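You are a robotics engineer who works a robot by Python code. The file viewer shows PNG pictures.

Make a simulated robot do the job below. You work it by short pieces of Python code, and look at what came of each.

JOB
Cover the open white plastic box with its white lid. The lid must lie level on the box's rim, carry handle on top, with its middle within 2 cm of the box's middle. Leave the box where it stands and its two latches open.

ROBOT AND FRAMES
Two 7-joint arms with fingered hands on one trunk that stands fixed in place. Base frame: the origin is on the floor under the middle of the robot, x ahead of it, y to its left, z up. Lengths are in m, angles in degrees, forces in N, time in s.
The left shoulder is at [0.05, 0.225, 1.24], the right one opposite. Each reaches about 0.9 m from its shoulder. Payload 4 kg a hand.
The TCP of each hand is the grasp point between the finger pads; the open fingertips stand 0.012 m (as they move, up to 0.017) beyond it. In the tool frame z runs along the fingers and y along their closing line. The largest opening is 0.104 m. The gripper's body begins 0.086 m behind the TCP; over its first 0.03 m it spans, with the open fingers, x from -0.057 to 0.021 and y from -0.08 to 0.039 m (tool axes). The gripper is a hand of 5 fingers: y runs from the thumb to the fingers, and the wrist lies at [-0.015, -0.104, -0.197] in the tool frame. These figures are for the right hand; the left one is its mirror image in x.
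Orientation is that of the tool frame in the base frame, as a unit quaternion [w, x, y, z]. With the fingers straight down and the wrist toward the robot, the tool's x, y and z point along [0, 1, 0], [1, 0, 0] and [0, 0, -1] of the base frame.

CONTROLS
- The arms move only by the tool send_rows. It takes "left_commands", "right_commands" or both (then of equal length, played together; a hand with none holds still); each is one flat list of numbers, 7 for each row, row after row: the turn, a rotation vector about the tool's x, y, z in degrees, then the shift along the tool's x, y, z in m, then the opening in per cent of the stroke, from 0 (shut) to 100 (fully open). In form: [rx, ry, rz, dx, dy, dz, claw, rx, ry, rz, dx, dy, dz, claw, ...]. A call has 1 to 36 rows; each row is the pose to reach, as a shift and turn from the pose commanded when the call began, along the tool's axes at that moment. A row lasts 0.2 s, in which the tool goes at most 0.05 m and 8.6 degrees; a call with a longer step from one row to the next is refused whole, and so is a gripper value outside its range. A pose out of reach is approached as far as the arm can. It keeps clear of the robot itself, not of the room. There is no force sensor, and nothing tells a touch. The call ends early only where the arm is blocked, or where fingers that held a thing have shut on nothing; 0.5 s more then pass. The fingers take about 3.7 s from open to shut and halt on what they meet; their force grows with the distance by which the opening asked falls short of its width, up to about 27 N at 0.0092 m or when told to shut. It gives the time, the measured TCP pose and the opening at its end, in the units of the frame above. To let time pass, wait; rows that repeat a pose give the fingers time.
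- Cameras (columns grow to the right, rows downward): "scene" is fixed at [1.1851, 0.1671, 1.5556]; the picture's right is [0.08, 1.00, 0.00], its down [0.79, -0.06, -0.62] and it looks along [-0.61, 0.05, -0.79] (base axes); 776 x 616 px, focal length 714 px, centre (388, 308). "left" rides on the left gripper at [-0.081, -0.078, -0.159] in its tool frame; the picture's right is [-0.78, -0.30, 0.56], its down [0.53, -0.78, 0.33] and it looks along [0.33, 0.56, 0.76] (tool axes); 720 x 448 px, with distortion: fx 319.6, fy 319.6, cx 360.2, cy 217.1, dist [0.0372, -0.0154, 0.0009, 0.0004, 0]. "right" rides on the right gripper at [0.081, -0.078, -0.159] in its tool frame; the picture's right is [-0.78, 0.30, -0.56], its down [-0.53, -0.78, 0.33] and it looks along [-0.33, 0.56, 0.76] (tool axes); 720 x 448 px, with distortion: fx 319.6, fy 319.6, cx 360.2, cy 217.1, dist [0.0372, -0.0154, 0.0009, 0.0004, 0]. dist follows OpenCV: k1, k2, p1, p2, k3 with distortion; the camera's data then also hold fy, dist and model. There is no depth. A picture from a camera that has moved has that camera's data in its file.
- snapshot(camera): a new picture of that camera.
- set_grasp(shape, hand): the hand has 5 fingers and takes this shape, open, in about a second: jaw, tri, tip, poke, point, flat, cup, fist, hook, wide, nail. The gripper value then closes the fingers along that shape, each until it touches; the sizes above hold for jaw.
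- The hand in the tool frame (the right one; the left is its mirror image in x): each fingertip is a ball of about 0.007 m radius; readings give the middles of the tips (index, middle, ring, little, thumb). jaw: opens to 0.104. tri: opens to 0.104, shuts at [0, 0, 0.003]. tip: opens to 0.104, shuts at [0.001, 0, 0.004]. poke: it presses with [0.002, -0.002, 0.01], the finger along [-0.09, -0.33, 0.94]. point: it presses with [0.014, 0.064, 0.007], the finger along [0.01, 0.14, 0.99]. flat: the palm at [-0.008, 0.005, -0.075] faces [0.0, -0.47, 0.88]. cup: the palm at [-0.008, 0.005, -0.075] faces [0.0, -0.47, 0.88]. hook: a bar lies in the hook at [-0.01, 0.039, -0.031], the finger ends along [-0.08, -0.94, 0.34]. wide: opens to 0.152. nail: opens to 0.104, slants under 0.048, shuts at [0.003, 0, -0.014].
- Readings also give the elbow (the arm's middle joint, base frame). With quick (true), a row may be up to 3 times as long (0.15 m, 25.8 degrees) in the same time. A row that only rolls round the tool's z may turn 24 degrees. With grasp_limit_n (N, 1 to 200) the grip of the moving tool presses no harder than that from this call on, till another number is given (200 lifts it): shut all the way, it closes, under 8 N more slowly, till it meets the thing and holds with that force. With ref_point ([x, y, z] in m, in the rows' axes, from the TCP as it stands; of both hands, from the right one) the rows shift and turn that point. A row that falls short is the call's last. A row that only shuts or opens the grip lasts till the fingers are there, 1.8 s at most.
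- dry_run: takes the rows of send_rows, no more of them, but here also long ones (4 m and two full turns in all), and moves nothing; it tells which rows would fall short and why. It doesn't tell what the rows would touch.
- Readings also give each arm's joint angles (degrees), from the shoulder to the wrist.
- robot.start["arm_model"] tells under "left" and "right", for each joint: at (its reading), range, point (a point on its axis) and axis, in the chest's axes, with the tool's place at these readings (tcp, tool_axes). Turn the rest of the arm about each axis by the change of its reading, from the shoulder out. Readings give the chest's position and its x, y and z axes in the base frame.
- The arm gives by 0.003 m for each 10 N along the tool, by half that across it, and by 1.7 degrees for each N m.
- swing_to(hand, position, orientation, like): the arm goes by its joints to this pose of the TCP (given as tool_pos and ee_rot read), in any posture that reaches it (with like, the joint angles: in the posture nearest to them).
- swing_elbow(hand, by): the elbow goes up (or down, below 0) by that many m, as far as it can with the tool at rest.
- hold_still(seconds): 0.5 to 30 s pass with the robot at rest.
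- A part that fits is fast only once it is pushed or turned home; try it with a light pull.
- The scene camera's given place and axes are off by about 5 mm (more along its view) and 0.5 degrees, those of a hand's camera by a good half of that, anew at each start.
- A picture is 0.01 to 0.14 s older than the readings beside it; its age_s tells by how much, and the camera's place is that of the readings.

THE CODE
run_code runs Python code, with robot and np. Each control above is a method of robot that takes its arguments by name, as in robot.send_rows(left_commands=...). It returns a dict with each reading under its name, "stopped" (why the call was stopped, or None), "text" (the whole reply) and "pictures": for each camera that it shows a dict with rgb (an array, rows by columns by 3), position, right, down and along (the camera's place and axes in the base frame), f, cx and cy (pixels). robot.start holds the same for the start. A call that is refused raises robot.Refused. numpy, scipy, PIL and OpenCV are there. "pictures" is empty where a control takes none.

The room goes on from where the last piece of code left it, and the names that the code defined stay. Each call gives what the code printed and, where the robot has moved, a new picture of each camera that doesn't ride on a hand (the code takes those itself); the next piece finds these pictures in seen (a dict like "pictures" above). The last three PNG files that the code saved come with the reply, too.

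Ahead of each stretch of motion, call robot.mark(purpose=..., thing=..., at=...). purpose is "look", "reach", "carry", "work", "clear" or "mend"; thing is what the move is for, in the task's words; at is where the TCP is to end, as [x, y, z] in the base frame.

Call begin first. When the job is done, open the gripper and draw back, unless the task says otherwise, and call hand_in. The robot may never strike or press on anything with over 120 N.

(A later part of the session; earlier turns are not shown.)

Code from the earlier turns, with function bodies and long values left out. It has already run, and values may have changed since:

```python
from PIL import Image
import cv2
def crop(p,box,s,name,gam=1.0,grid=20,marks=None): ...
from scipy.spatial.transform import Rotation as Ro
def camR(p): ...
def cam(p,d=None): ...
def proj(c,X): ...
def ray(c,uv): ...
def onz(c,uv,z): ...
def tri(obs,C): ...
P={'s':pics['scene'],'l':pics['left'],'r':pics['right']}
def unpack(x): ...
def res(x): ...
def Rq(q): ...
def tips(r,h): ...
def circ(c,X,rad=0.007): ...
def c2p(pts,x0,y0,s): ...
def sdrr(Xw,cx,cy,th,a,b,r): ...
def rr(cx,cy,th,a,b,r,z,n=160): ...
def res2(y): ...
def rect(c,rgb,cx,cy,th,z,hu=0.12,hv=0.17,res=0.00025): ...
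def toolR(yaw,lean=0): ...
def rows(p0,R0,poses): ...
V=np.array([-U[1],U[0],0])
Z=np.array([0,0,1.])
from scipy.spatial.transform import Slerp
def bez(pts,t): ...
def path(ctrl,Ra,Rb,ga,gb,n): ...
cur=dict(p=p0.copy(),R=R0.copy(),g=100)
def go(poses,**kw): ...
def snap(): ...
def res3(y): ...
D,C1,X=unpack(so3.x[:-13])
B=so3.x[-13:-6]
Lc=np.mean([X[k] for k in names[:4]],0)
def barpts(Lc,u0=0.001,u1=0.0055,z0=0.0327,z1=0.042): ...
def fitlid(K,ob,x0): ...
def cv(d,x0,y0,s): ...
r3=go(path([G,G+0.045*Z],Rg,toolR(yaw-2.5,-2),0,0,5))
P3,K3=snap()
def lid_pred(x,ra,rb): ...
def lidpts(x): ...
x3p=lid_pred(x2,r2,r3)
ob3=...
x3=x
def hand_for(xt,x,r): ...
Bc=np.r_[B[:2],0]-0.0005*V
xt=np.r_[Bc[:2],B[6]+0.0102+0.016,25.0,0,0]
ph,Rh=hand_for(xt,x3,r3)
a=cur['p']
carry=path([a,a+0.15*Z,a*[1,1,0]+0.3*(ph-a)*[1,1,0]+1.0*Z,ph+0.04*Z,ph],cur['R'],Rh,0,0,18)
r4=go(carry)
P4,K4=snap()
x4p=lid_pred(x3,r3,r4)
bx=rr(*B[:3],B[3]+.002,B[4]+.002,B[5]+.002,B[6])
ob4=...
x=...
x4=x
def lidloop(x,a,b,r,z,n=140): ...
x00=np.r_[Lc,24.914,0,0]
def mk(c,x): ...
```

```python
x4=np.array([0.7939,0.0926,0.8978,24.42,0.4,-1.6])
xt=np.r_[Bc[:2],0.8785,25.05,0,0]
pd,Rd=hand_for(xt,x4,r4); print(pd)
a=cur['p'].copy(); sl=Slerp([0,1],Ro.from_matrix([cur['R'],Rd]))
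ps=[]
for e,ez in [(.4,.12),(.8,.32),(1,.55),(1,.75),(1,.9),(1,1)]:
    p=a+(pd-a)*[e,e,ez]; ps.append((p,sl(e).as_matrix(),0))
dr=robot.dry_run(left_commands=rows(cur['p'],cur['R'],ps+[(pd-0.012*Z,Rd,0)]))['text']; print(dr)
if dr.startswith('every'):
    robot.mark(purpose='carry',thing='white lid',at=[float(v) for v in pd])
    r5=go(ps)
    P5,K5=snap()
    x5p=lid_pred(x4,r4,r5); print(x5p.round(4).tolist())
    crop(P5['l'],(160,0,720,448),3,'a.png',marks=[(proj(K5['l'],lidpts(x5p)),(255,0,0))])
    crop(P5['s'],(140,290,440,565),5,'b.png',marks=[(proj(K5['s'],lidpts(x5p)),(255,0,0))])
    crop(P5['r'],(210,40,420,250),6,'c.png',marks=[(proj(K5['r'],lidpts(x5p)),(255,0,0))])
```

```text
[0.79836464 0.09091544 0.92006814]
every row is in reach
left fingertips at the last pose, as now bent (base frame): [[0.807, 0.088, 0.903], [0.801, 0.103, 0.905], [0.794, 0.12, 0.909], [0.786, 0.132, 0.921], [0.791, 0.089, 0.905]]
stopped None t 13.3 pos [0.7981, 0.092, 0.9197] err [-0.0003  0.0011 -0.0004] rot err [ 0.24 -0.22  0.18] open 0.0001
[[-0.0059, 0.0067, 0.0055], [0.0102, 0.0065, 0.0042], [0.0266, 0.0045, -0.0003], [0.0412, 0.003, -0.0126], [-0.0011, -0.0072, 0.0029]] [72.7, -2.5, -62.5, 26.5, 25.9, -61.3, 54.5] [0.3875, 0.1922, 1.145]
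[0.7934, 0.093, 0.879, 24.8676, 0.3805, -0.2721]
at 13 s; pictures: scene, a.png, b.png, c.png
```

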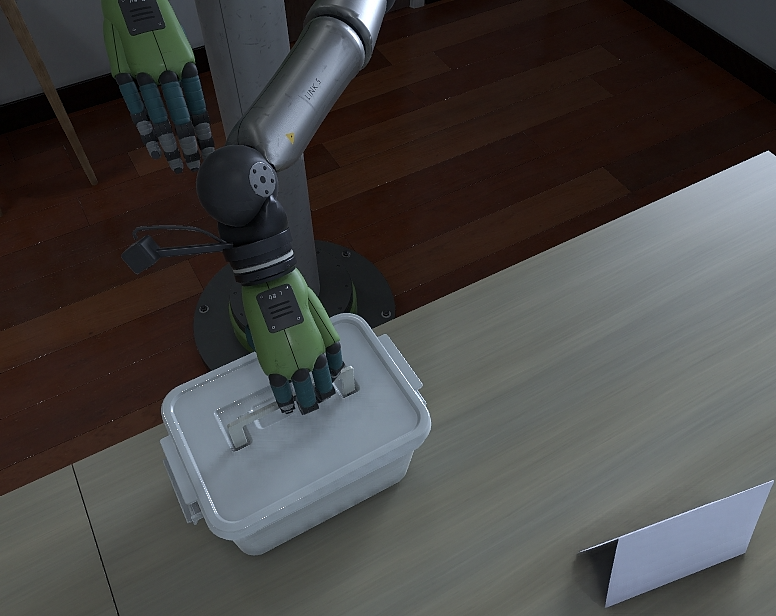

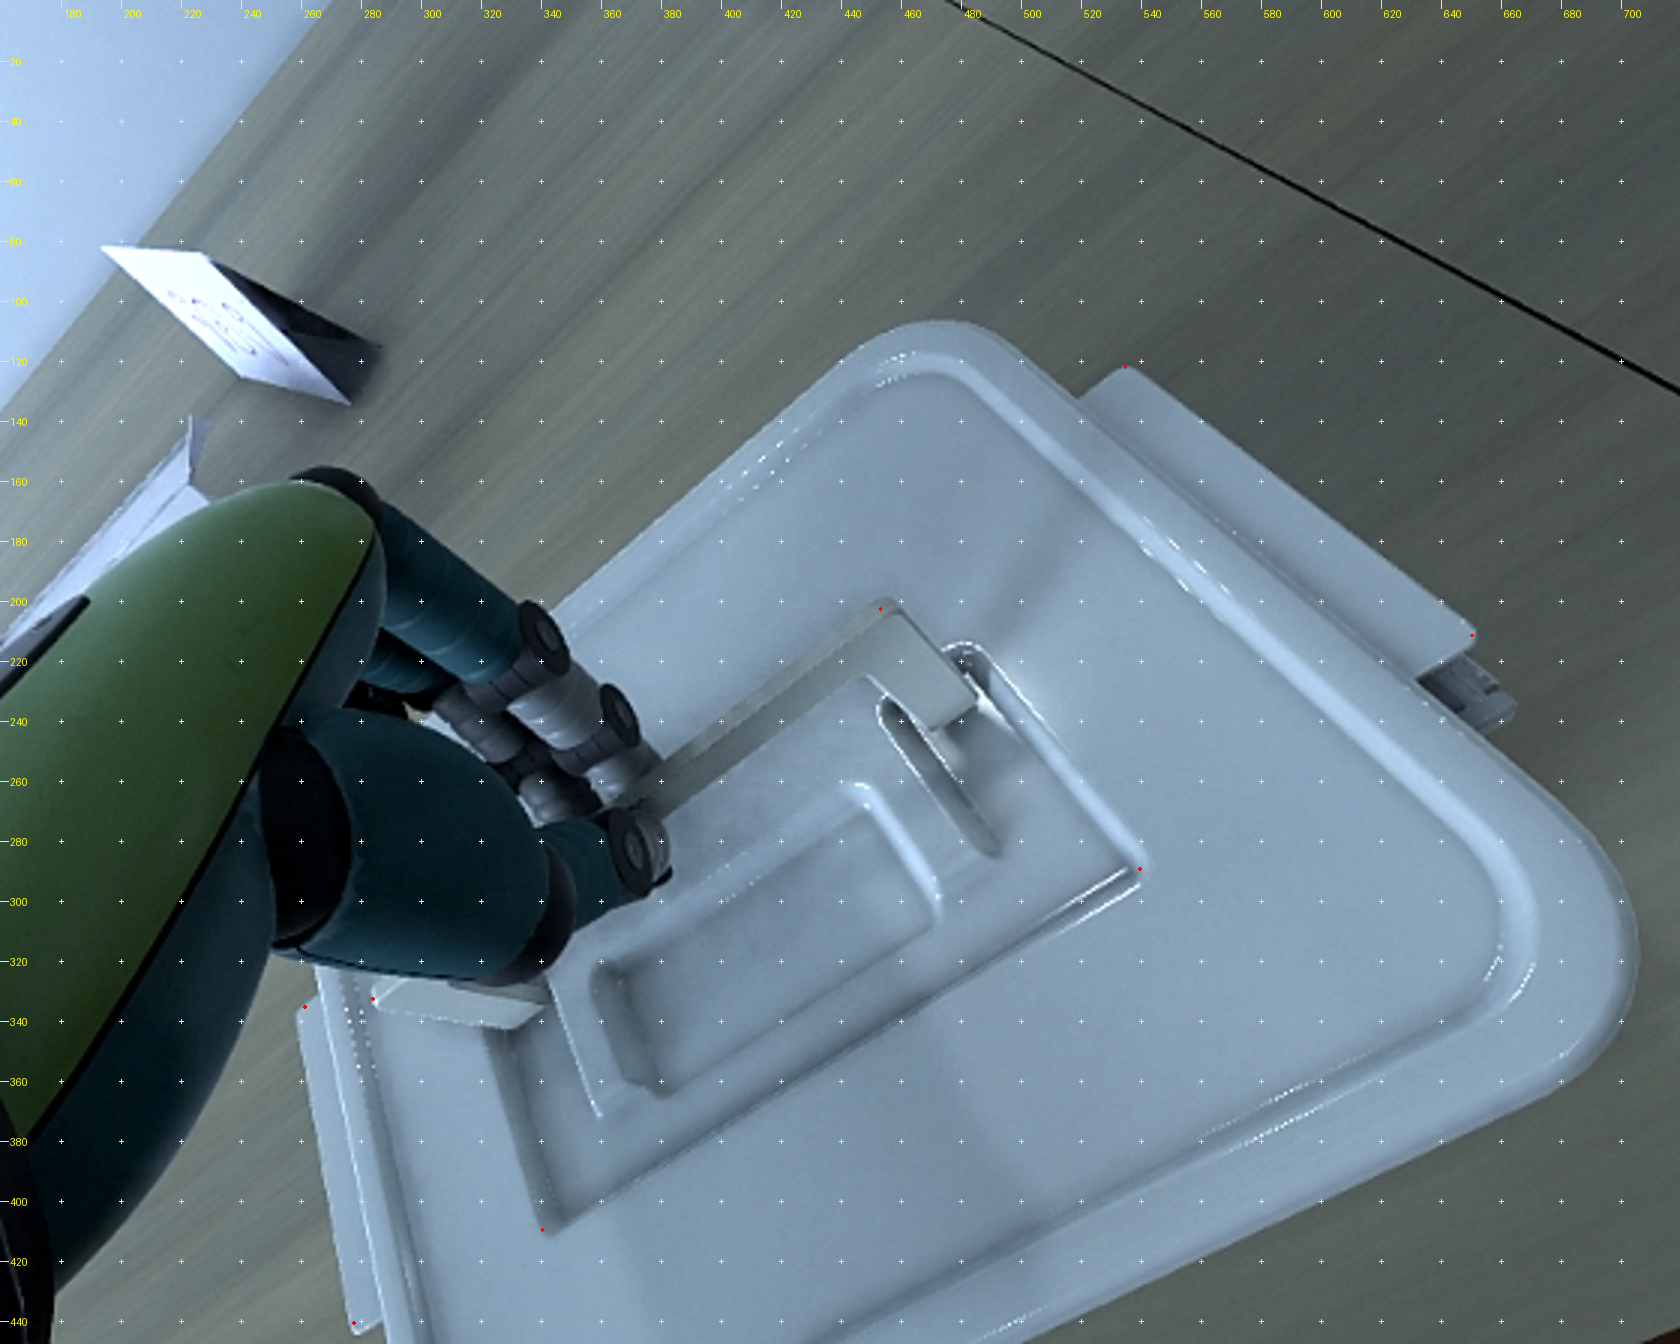

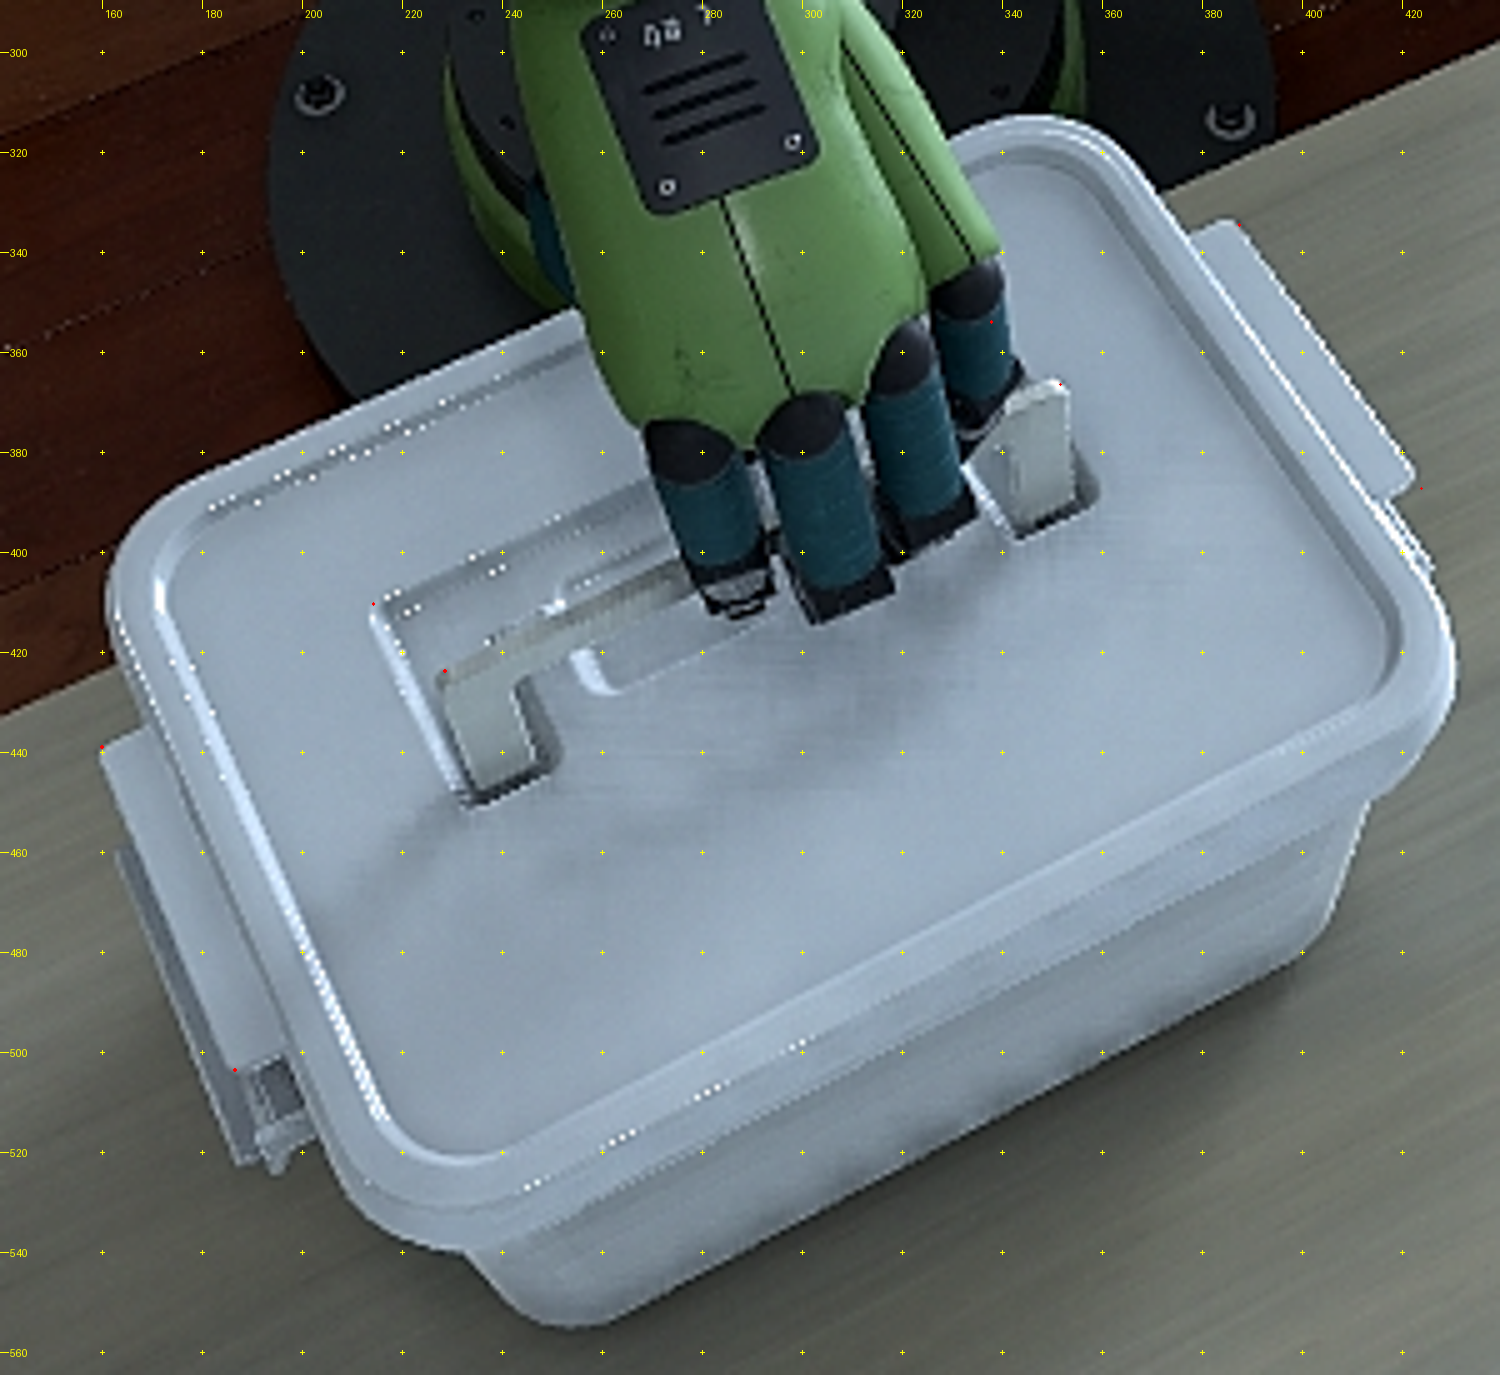

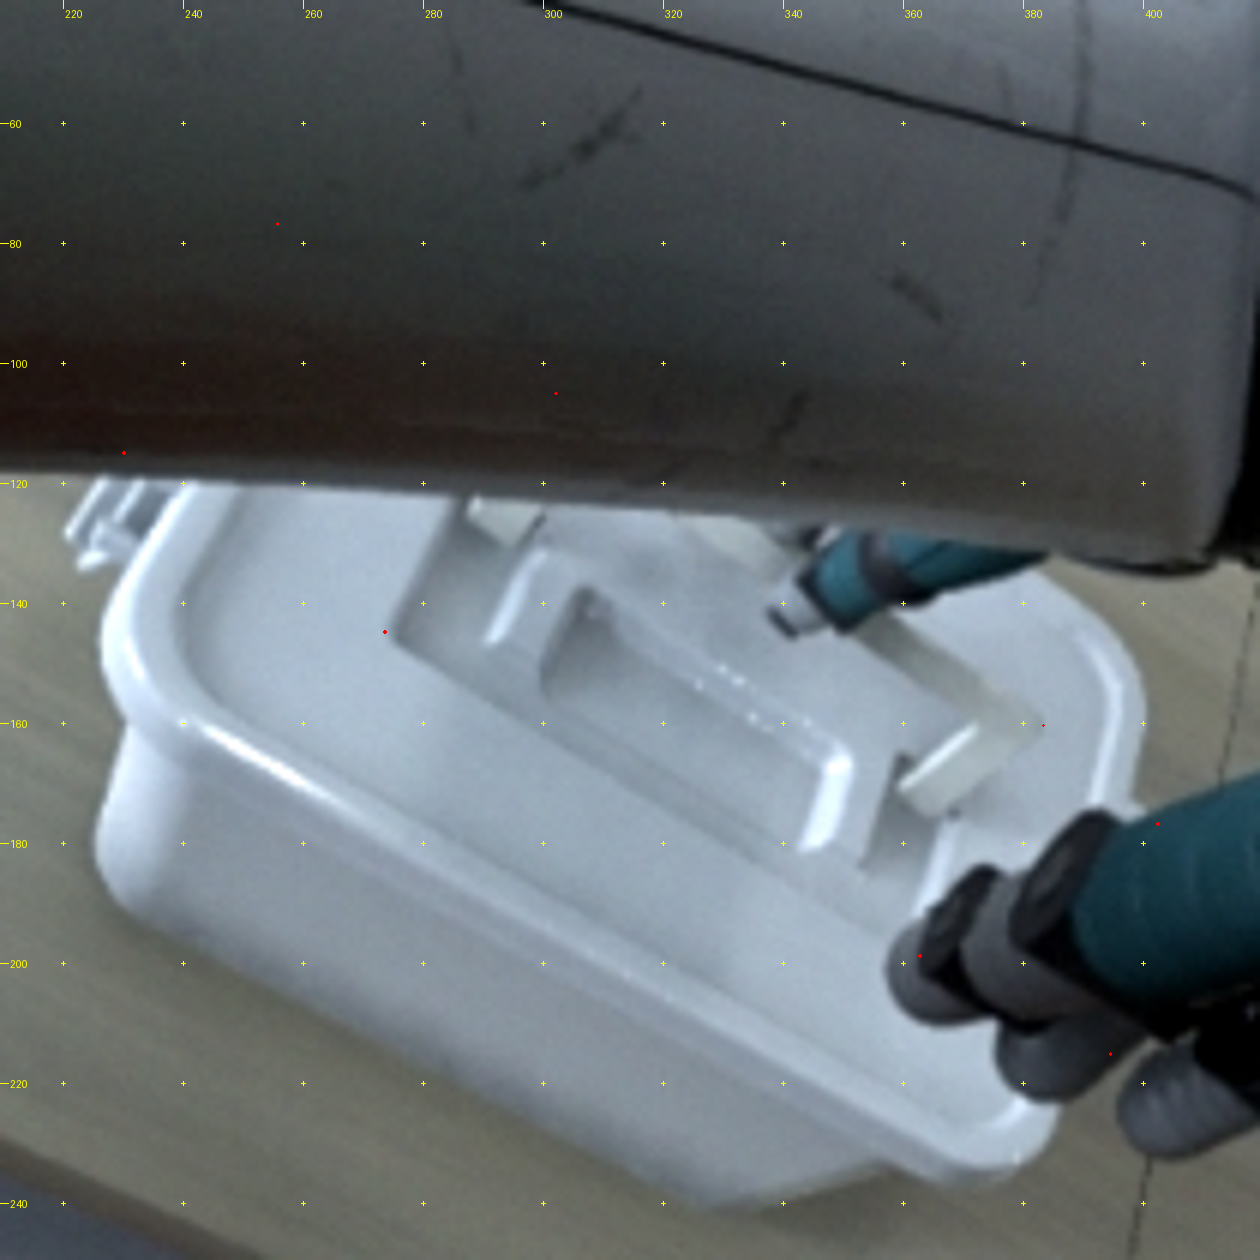

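```python
ob5={'l':cv(dict(tabRf=(1127,364),tabRn=(1481,635),hR=(888,596),hL=(372,1003),recR=(1148,872),recL=(548,1239),tabLf=(294,1014),tabLn=(353,1337)),160,0,3),
's':cv(dict(tabRn=(98,750),tabRf=(235,1075),tabLf=(1417,475),tabLn=(1231,218),recR=(370,605),hR=(436,672),hL=(1058,380)),140,290,5),
'r':cv(dict(recL=(388,636),hR=(1044,722)),210,40,6)}
for cs in ['l','s','sr','lsr']:
    x,e=fitlid(K5,{c:ob5[c] for c in cs},x5p); print(cs,np.round(x,4).tolist(),e)
x5=x
def side(ims,box,s,name):
    x0,y0,x1,y1=box
    Image.fromarray(np.concatenate([cv2.resize(np.clip(i[y0:y1,x0:x1]*1.5,0,255).astype(np.uint8),None,fx=s,fy=s,interpolation=cv2.INTER_CUBIC) for i in ims],1)).save(name)
side([P['s']['rgb'],P5['s']['rgb']],(170,470,280,565),7,'a.png')
side([P['s']['rgb'],P5['s']['rgb']],(350,380,445,500),7,'b.png')
```

```text
l [0.7925, 0.0916, 0.8805, 25.4268, -0.2461, 0.4654] 2.560124131399372
s [0.7935, 0.0923, 0.8805, 25.3868, 0.4159, 0.1338] 1.3436036327746592
sr [0.7931, 0.0924, 0.8799, 25.5024, 0.539, -0.0844] 1.8990278200551611
lsr [0.7927, 0.092, 0.8796, 25.3545, 0.4183, 0.3106] 2.5609988431113493
at 13 s; pictures: a.png, b.png
```

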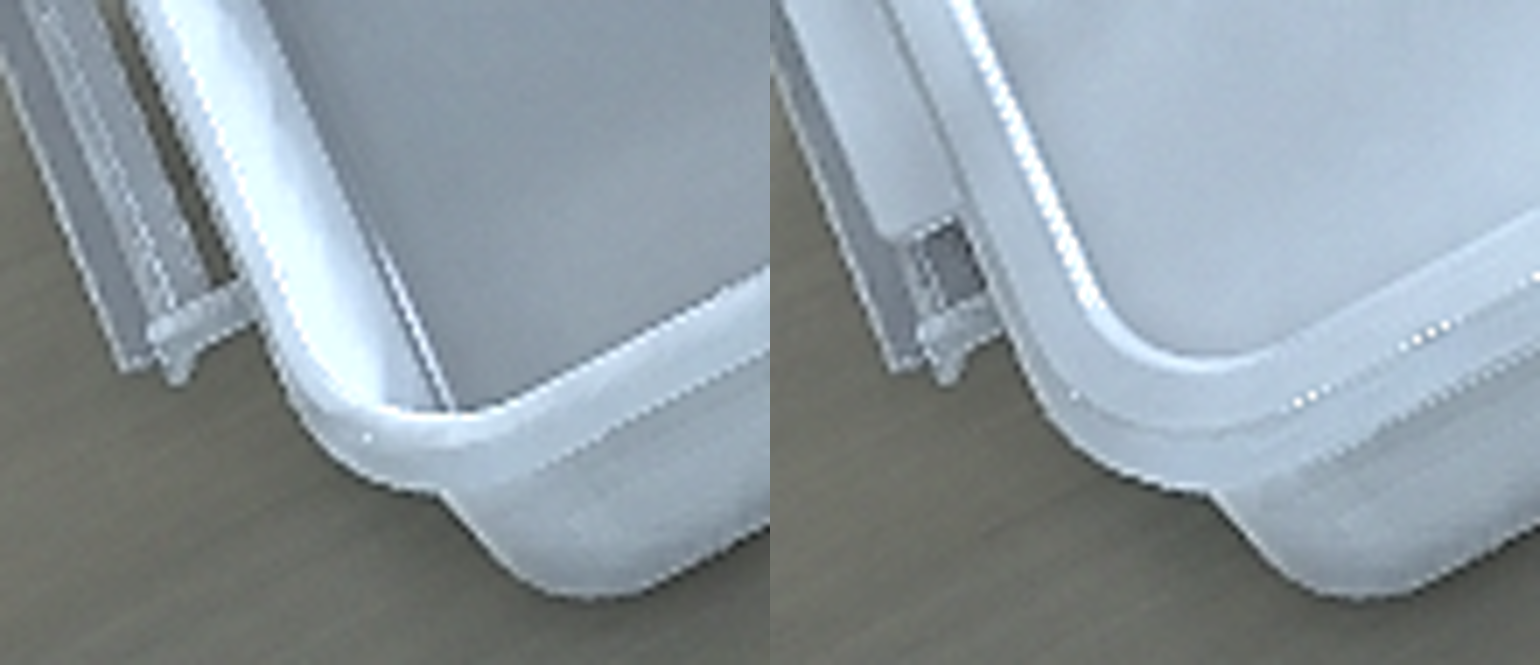

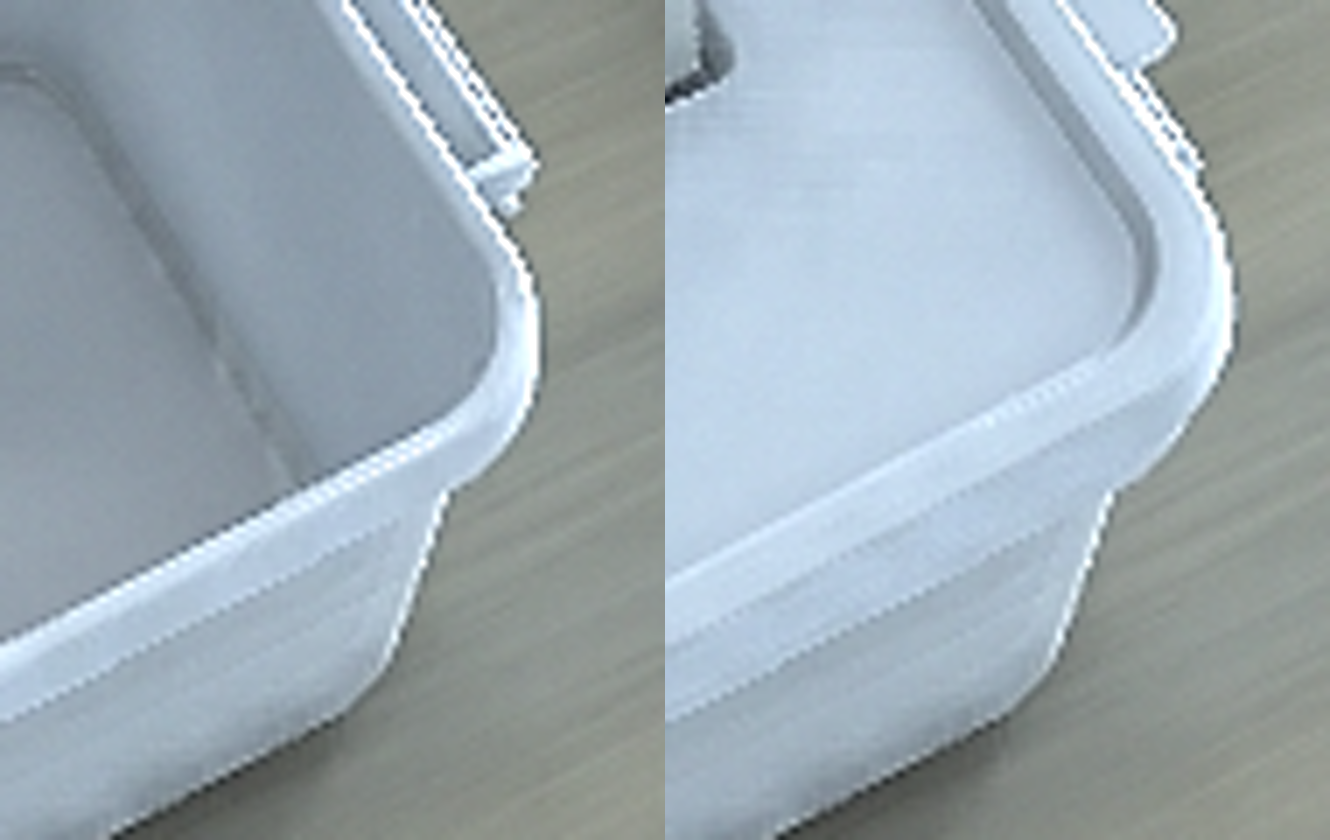

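```python
pe=cur['p']+np.array([0.0004,0.0002,-0.005])
robot.mark(purpose='carry',thing='white lid',at=[float(v) for v in pe])
r6=go(path([cur['p'],pe],cur['R'],cur['R'],0,0,3))
P6,K6=snap()
x6p=lid_pred(x5,r5,r6); print(x6p.round(4).tolist())
crop(P6['l'],(160,0,720,448),3,'a.png',marks=[(proj(K6['l'],lidpts(x6p)),(255,0,0))])
crop(P6['s'],(140,290,440,565),5,'b.png',marks=[(proj(K6['s'],lidpts(x6p)),(255,0,0))])
crop(P6['r'],(210,40,420,250),6,'c.png',marks=[(proj(K6['r'],lidpts(x6p)),(255,0,0))])
def track(Pa,Pb,ob):
    out={}
    for c in ob:
        g=[cv2.cvtColor(p[c]['rgb'],cv2.COLOR_RGB2GRAY) for p in (Pa,Pb)]
        pts=np.array(list(ob[c].values()),np.float32)
        q,st,er=cv2.calcOpticalFlowPyrLK(g[0],g[1],pts,None,winSize=(11,11),maxLevel=1)
        out[c]=dict(zip(ob[c],q.reshape(-1,2).astype(float))); print(c,{n:(out[c][n]-ob[c][n]).round(1).tolist() for n in ob[c]})
    return out
ob6=track(P5,P6,ob5)
for cs in ['l','s','sr','lsr']:
    x,e=fitlid(K6,{c:ob6[c] for c in cs},x6p); print(cs,np.round(x,4).tolist(),e)
```

```text
stopped None t 14.2 pos [0.7982, 0.0906, 0.9159] err [-0.0006 -0.0005  0.0008] rot err [ 0.24 -0.22  0.18] open 0.0001
[[-0.0059, 0.0067, 0.0055], [0.0113, 0.0076, 0.0042], [0.0286, 0.0047, 0.0001], [0.0412, 0.003, -0.0126], [-0.0003, -0.0071, 0.0031]] [73.8, -2.2, -68.6, 25.6, 31.1, -59.9, 55.9] [0.3858, 0.1915, 1.1478]
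[0.7928, 0.0906, 0.8758, 25.3545, 0.4183, 0.3106]
l {'tabRf': [0.2, 1.0], 'tabRn': [-0.7, -0.4], 'hR': [-91.2, -204.3], 'hL': [0.4, -0.3], 'recR': [0.6, -0.4], 'recL': [-3.1, 3.4], 'tabLf': [118.7, 34.1], 'tabLn': [-0.0, -0.2]}
s {'tabRn': [1.0, 1.6], 'tabRf': [0.7, 1.8], 'tabLf': [0.2, 2.5], 'tabLn': [0.2, 2.1], 'recR': [0.7, 1.6], 'hR': [1.1, 2.2], 'hL': [0.5, 2.6]}
r {'recL': [-0.6, 0.9], 'hR': [-7.6, -1.7]}
l [0.7899, 0.0936, 0.8758, 23.3051, 13.891, -7.2537] 136.50673433206228
s [0.794, 0.0925, 0.8769, 25.2726, 0.8653, 0.0903] 1.0309558230053995
sr [0.7938, 0.0927, 0.8767, 25.5584, 1.1083, -0.4097] 9.916345719275261
lsr [0.7932, 0.0927, 0.8759, 25.5784, 2.0225, -0.4615] 138.20427719911893
at 14 s; pictures: scene, a.png, b.png, c.png
```

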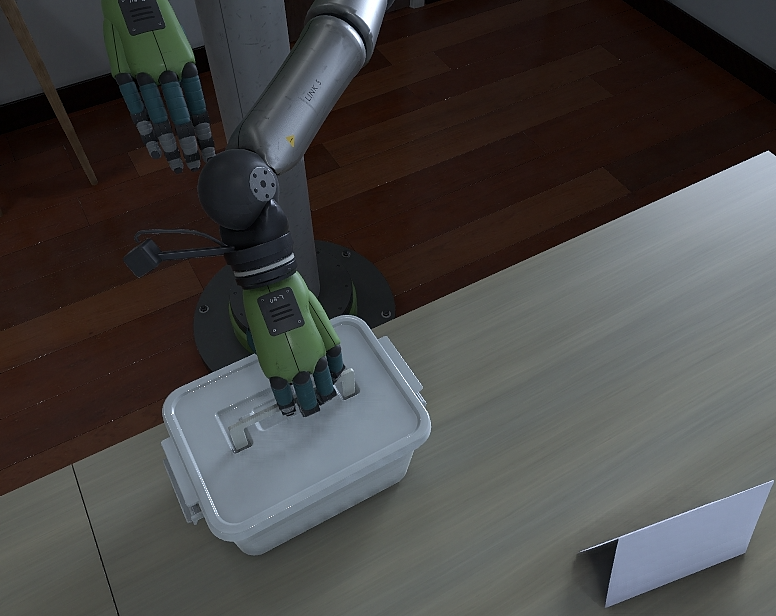

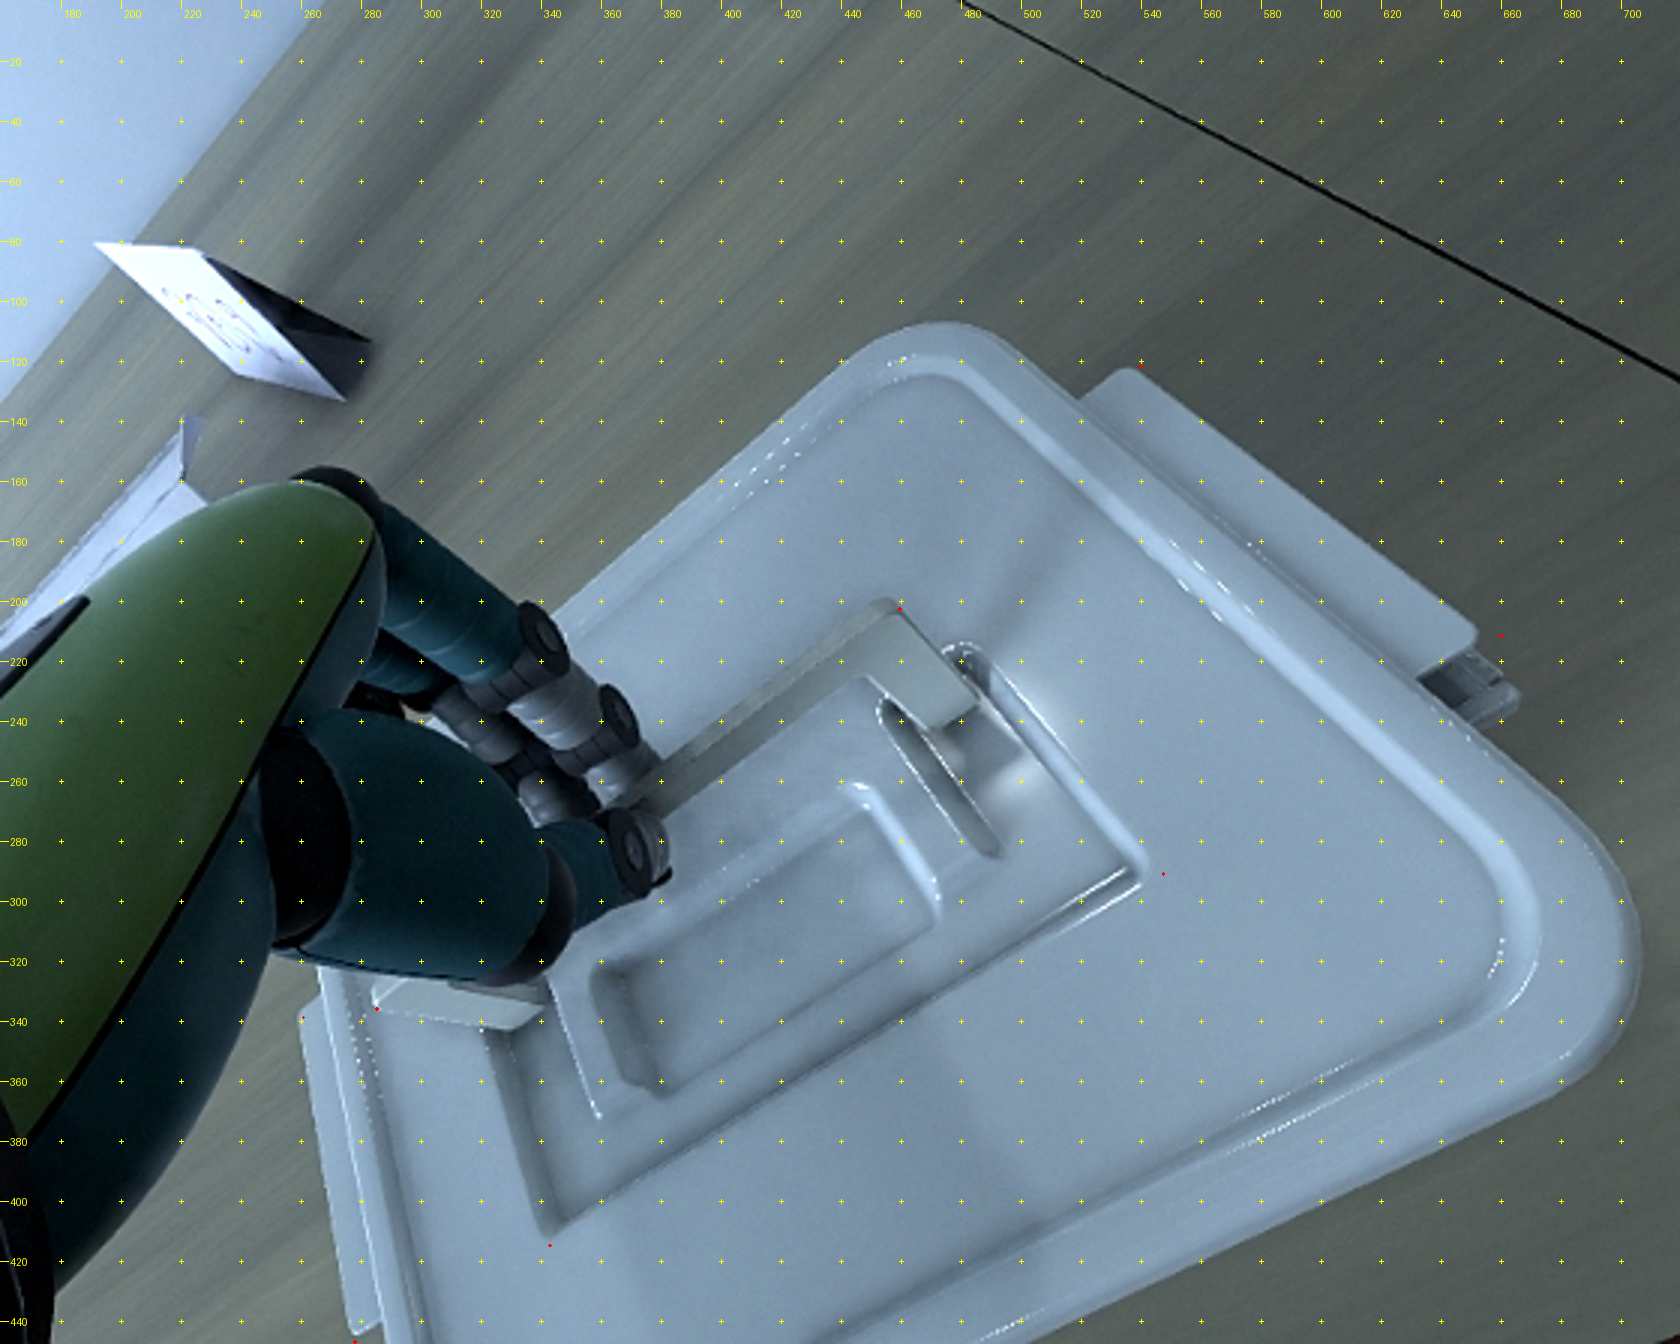

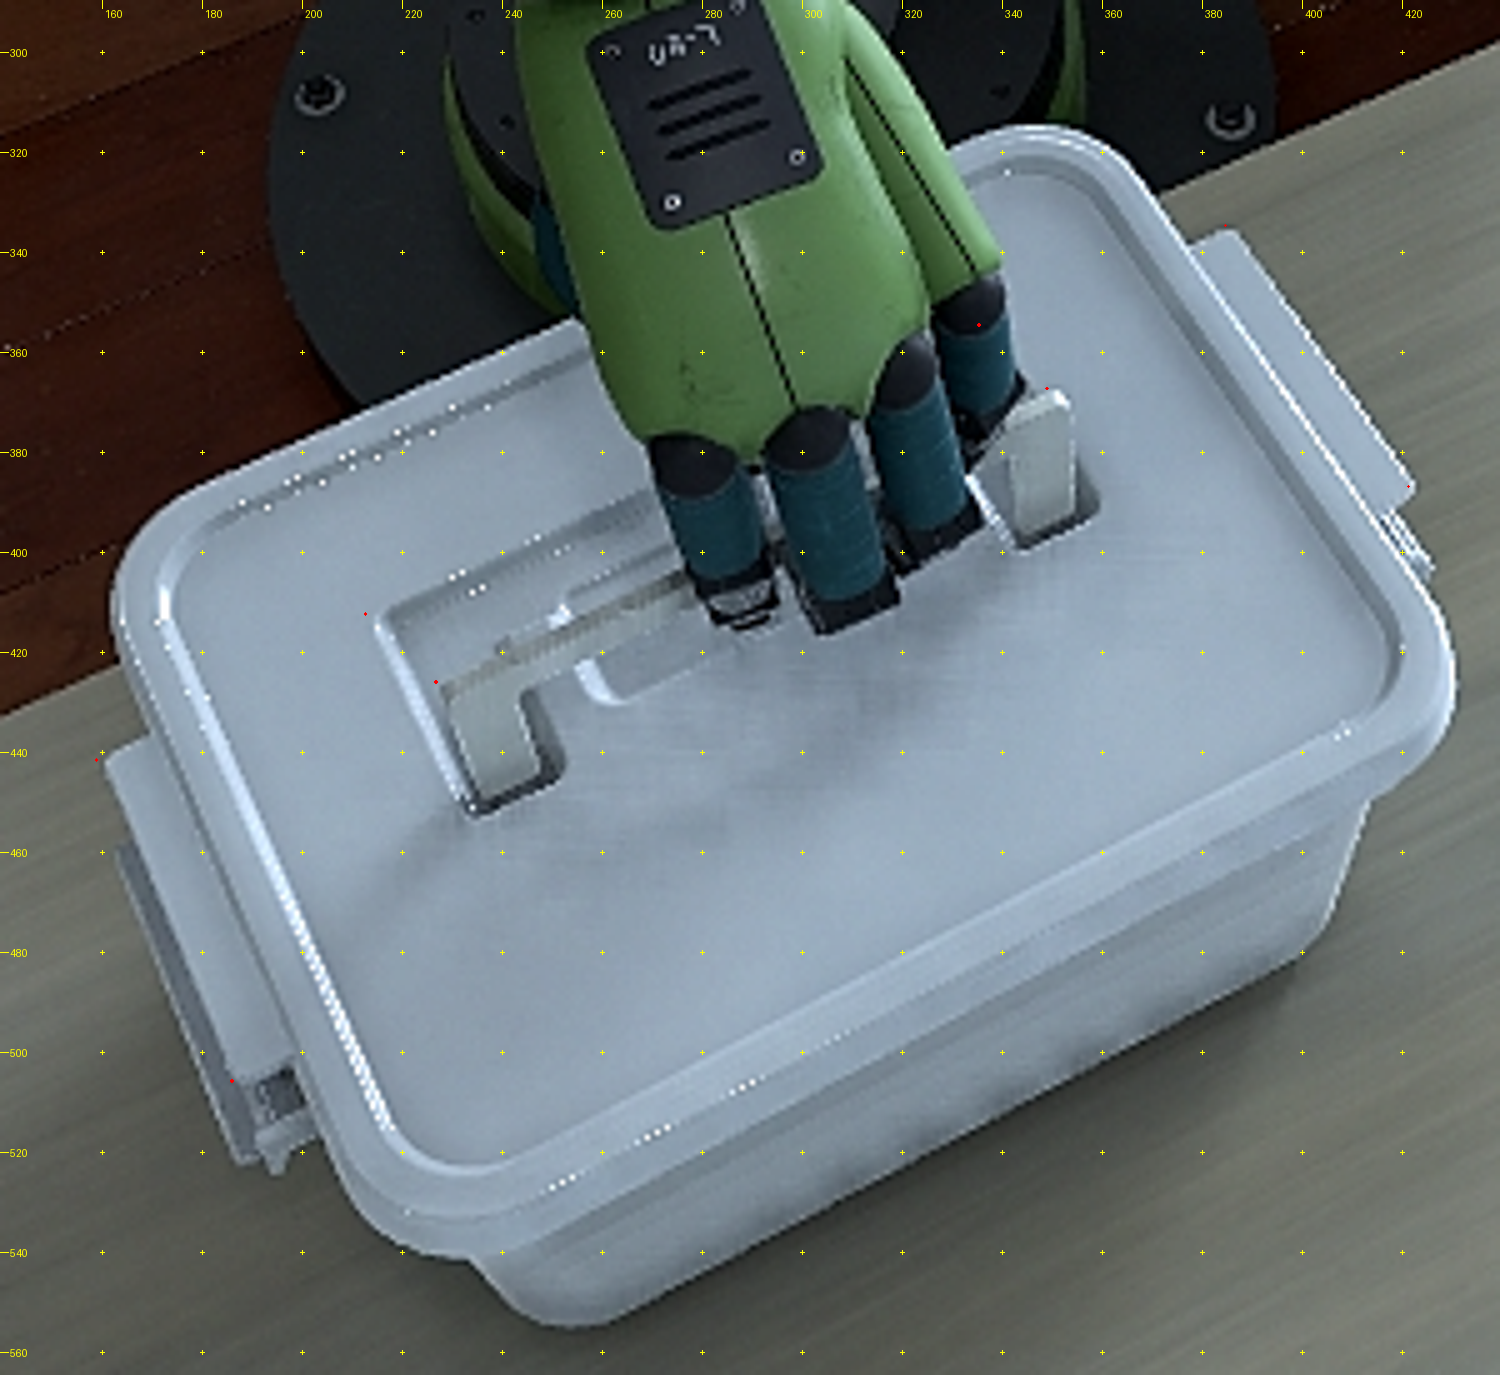

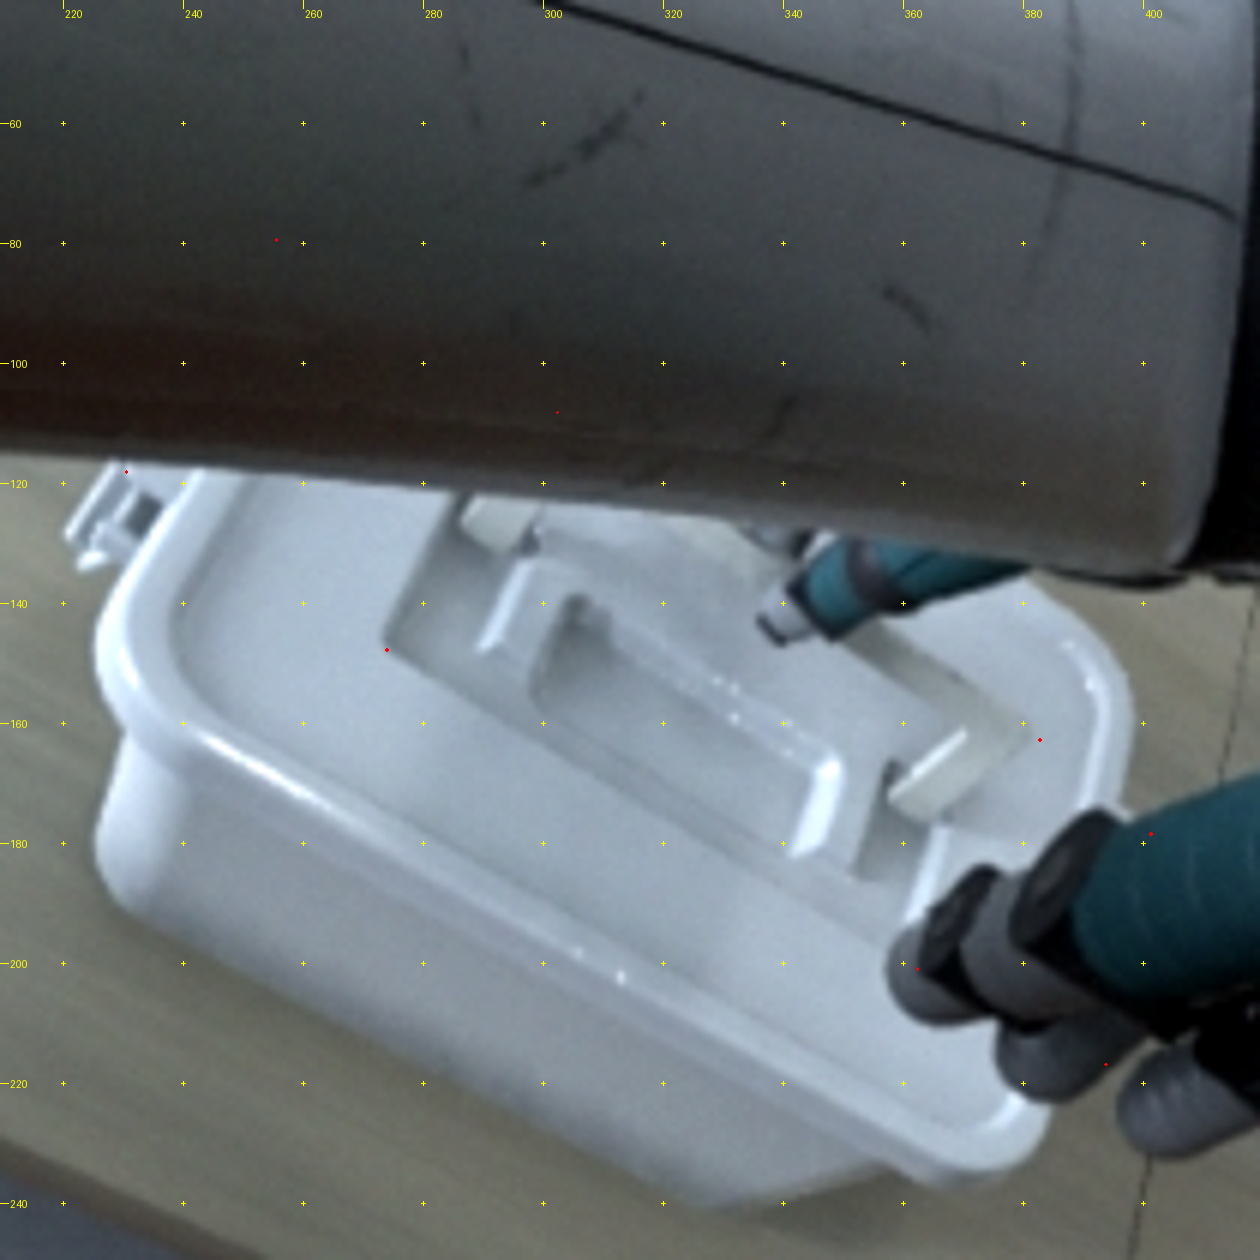

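```python
pe=cur['p']+np.array([0,0,-0.006])
ps=path([cur['p'],pe],cur['R'],cur['R'],0,0,3)
dr=robot.dry_run(left_commands=rows(cur['p'],cur['R'],ps))['text']; print(dr)
if dr.startswith('every'):
    robot.mark(purpose='work',thing='white lid',at=[float(v) for v in pe])
    r7=go(ps)
    P7,K7=snap()
    ob7=track(P6,P7,{'s':ob6['s']})
    x7,e=fitlid(K7,ob7,x6p); print(x7.round(4).tolist(),e)
    crop(P7['l'],(160,0,720,448),3,'a.png')
    crop(P7['s'],(140,290,440,565),5,'b.png',marks=[(proj(K7['s'],lidpts(x7)),(255,0,0))])
    crop(P7['r'],(210,40,420,250),6,'c.png',marks=[(proj(K7['r'],lidpts(x7)),(255,0,0))])
```

```text
every row is in reach
left fingertips at the last pose, as now bent (base frame): [[0.807, 0.089, 0.904], [0.801, 0.105, 0.906], [0.794, 0.12, 0.91], [0.786, 0.132, 0.922], [0.792, 0.089, 0.906]]
stopped None t 15.1 pos [0.7987, 0.092, 0.9126] err [-0.0001  0.0009  0.0035] rot err [ 0.08 -0.25  0.18] open 0.0001
[[-0.0059, 0.0067, 0.0055], [0.0107, 0.0059, 0.0027], [0.0286, 0.0047, 0.0001], [0.0412, 0.003, -0.0126], [-0.0003, -0.0071, 0.0031]] [74.9, -2.2, -74.2, 24.9, 36.0, -58.6, 57.0] [0.3867, 0.1931, 1.1553]
s {'tabRn': [0.6, 0.9], 'tabRf': [0.3, 0.9], 'tabLf': [-0.3, 0.1], 'tabLn': [0.3, 0.4], 'recR': [0.3, 0.8], 'hR': [0.3, 1.1], 'hL': [-0.1, 0.7]}
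[0.7938, 0.0924, 0.8751, 25.2042, 0.9827, 0.4982] 1.314572622679618
at 15 s; pictures: scene, a.png, b.png, c.png
```

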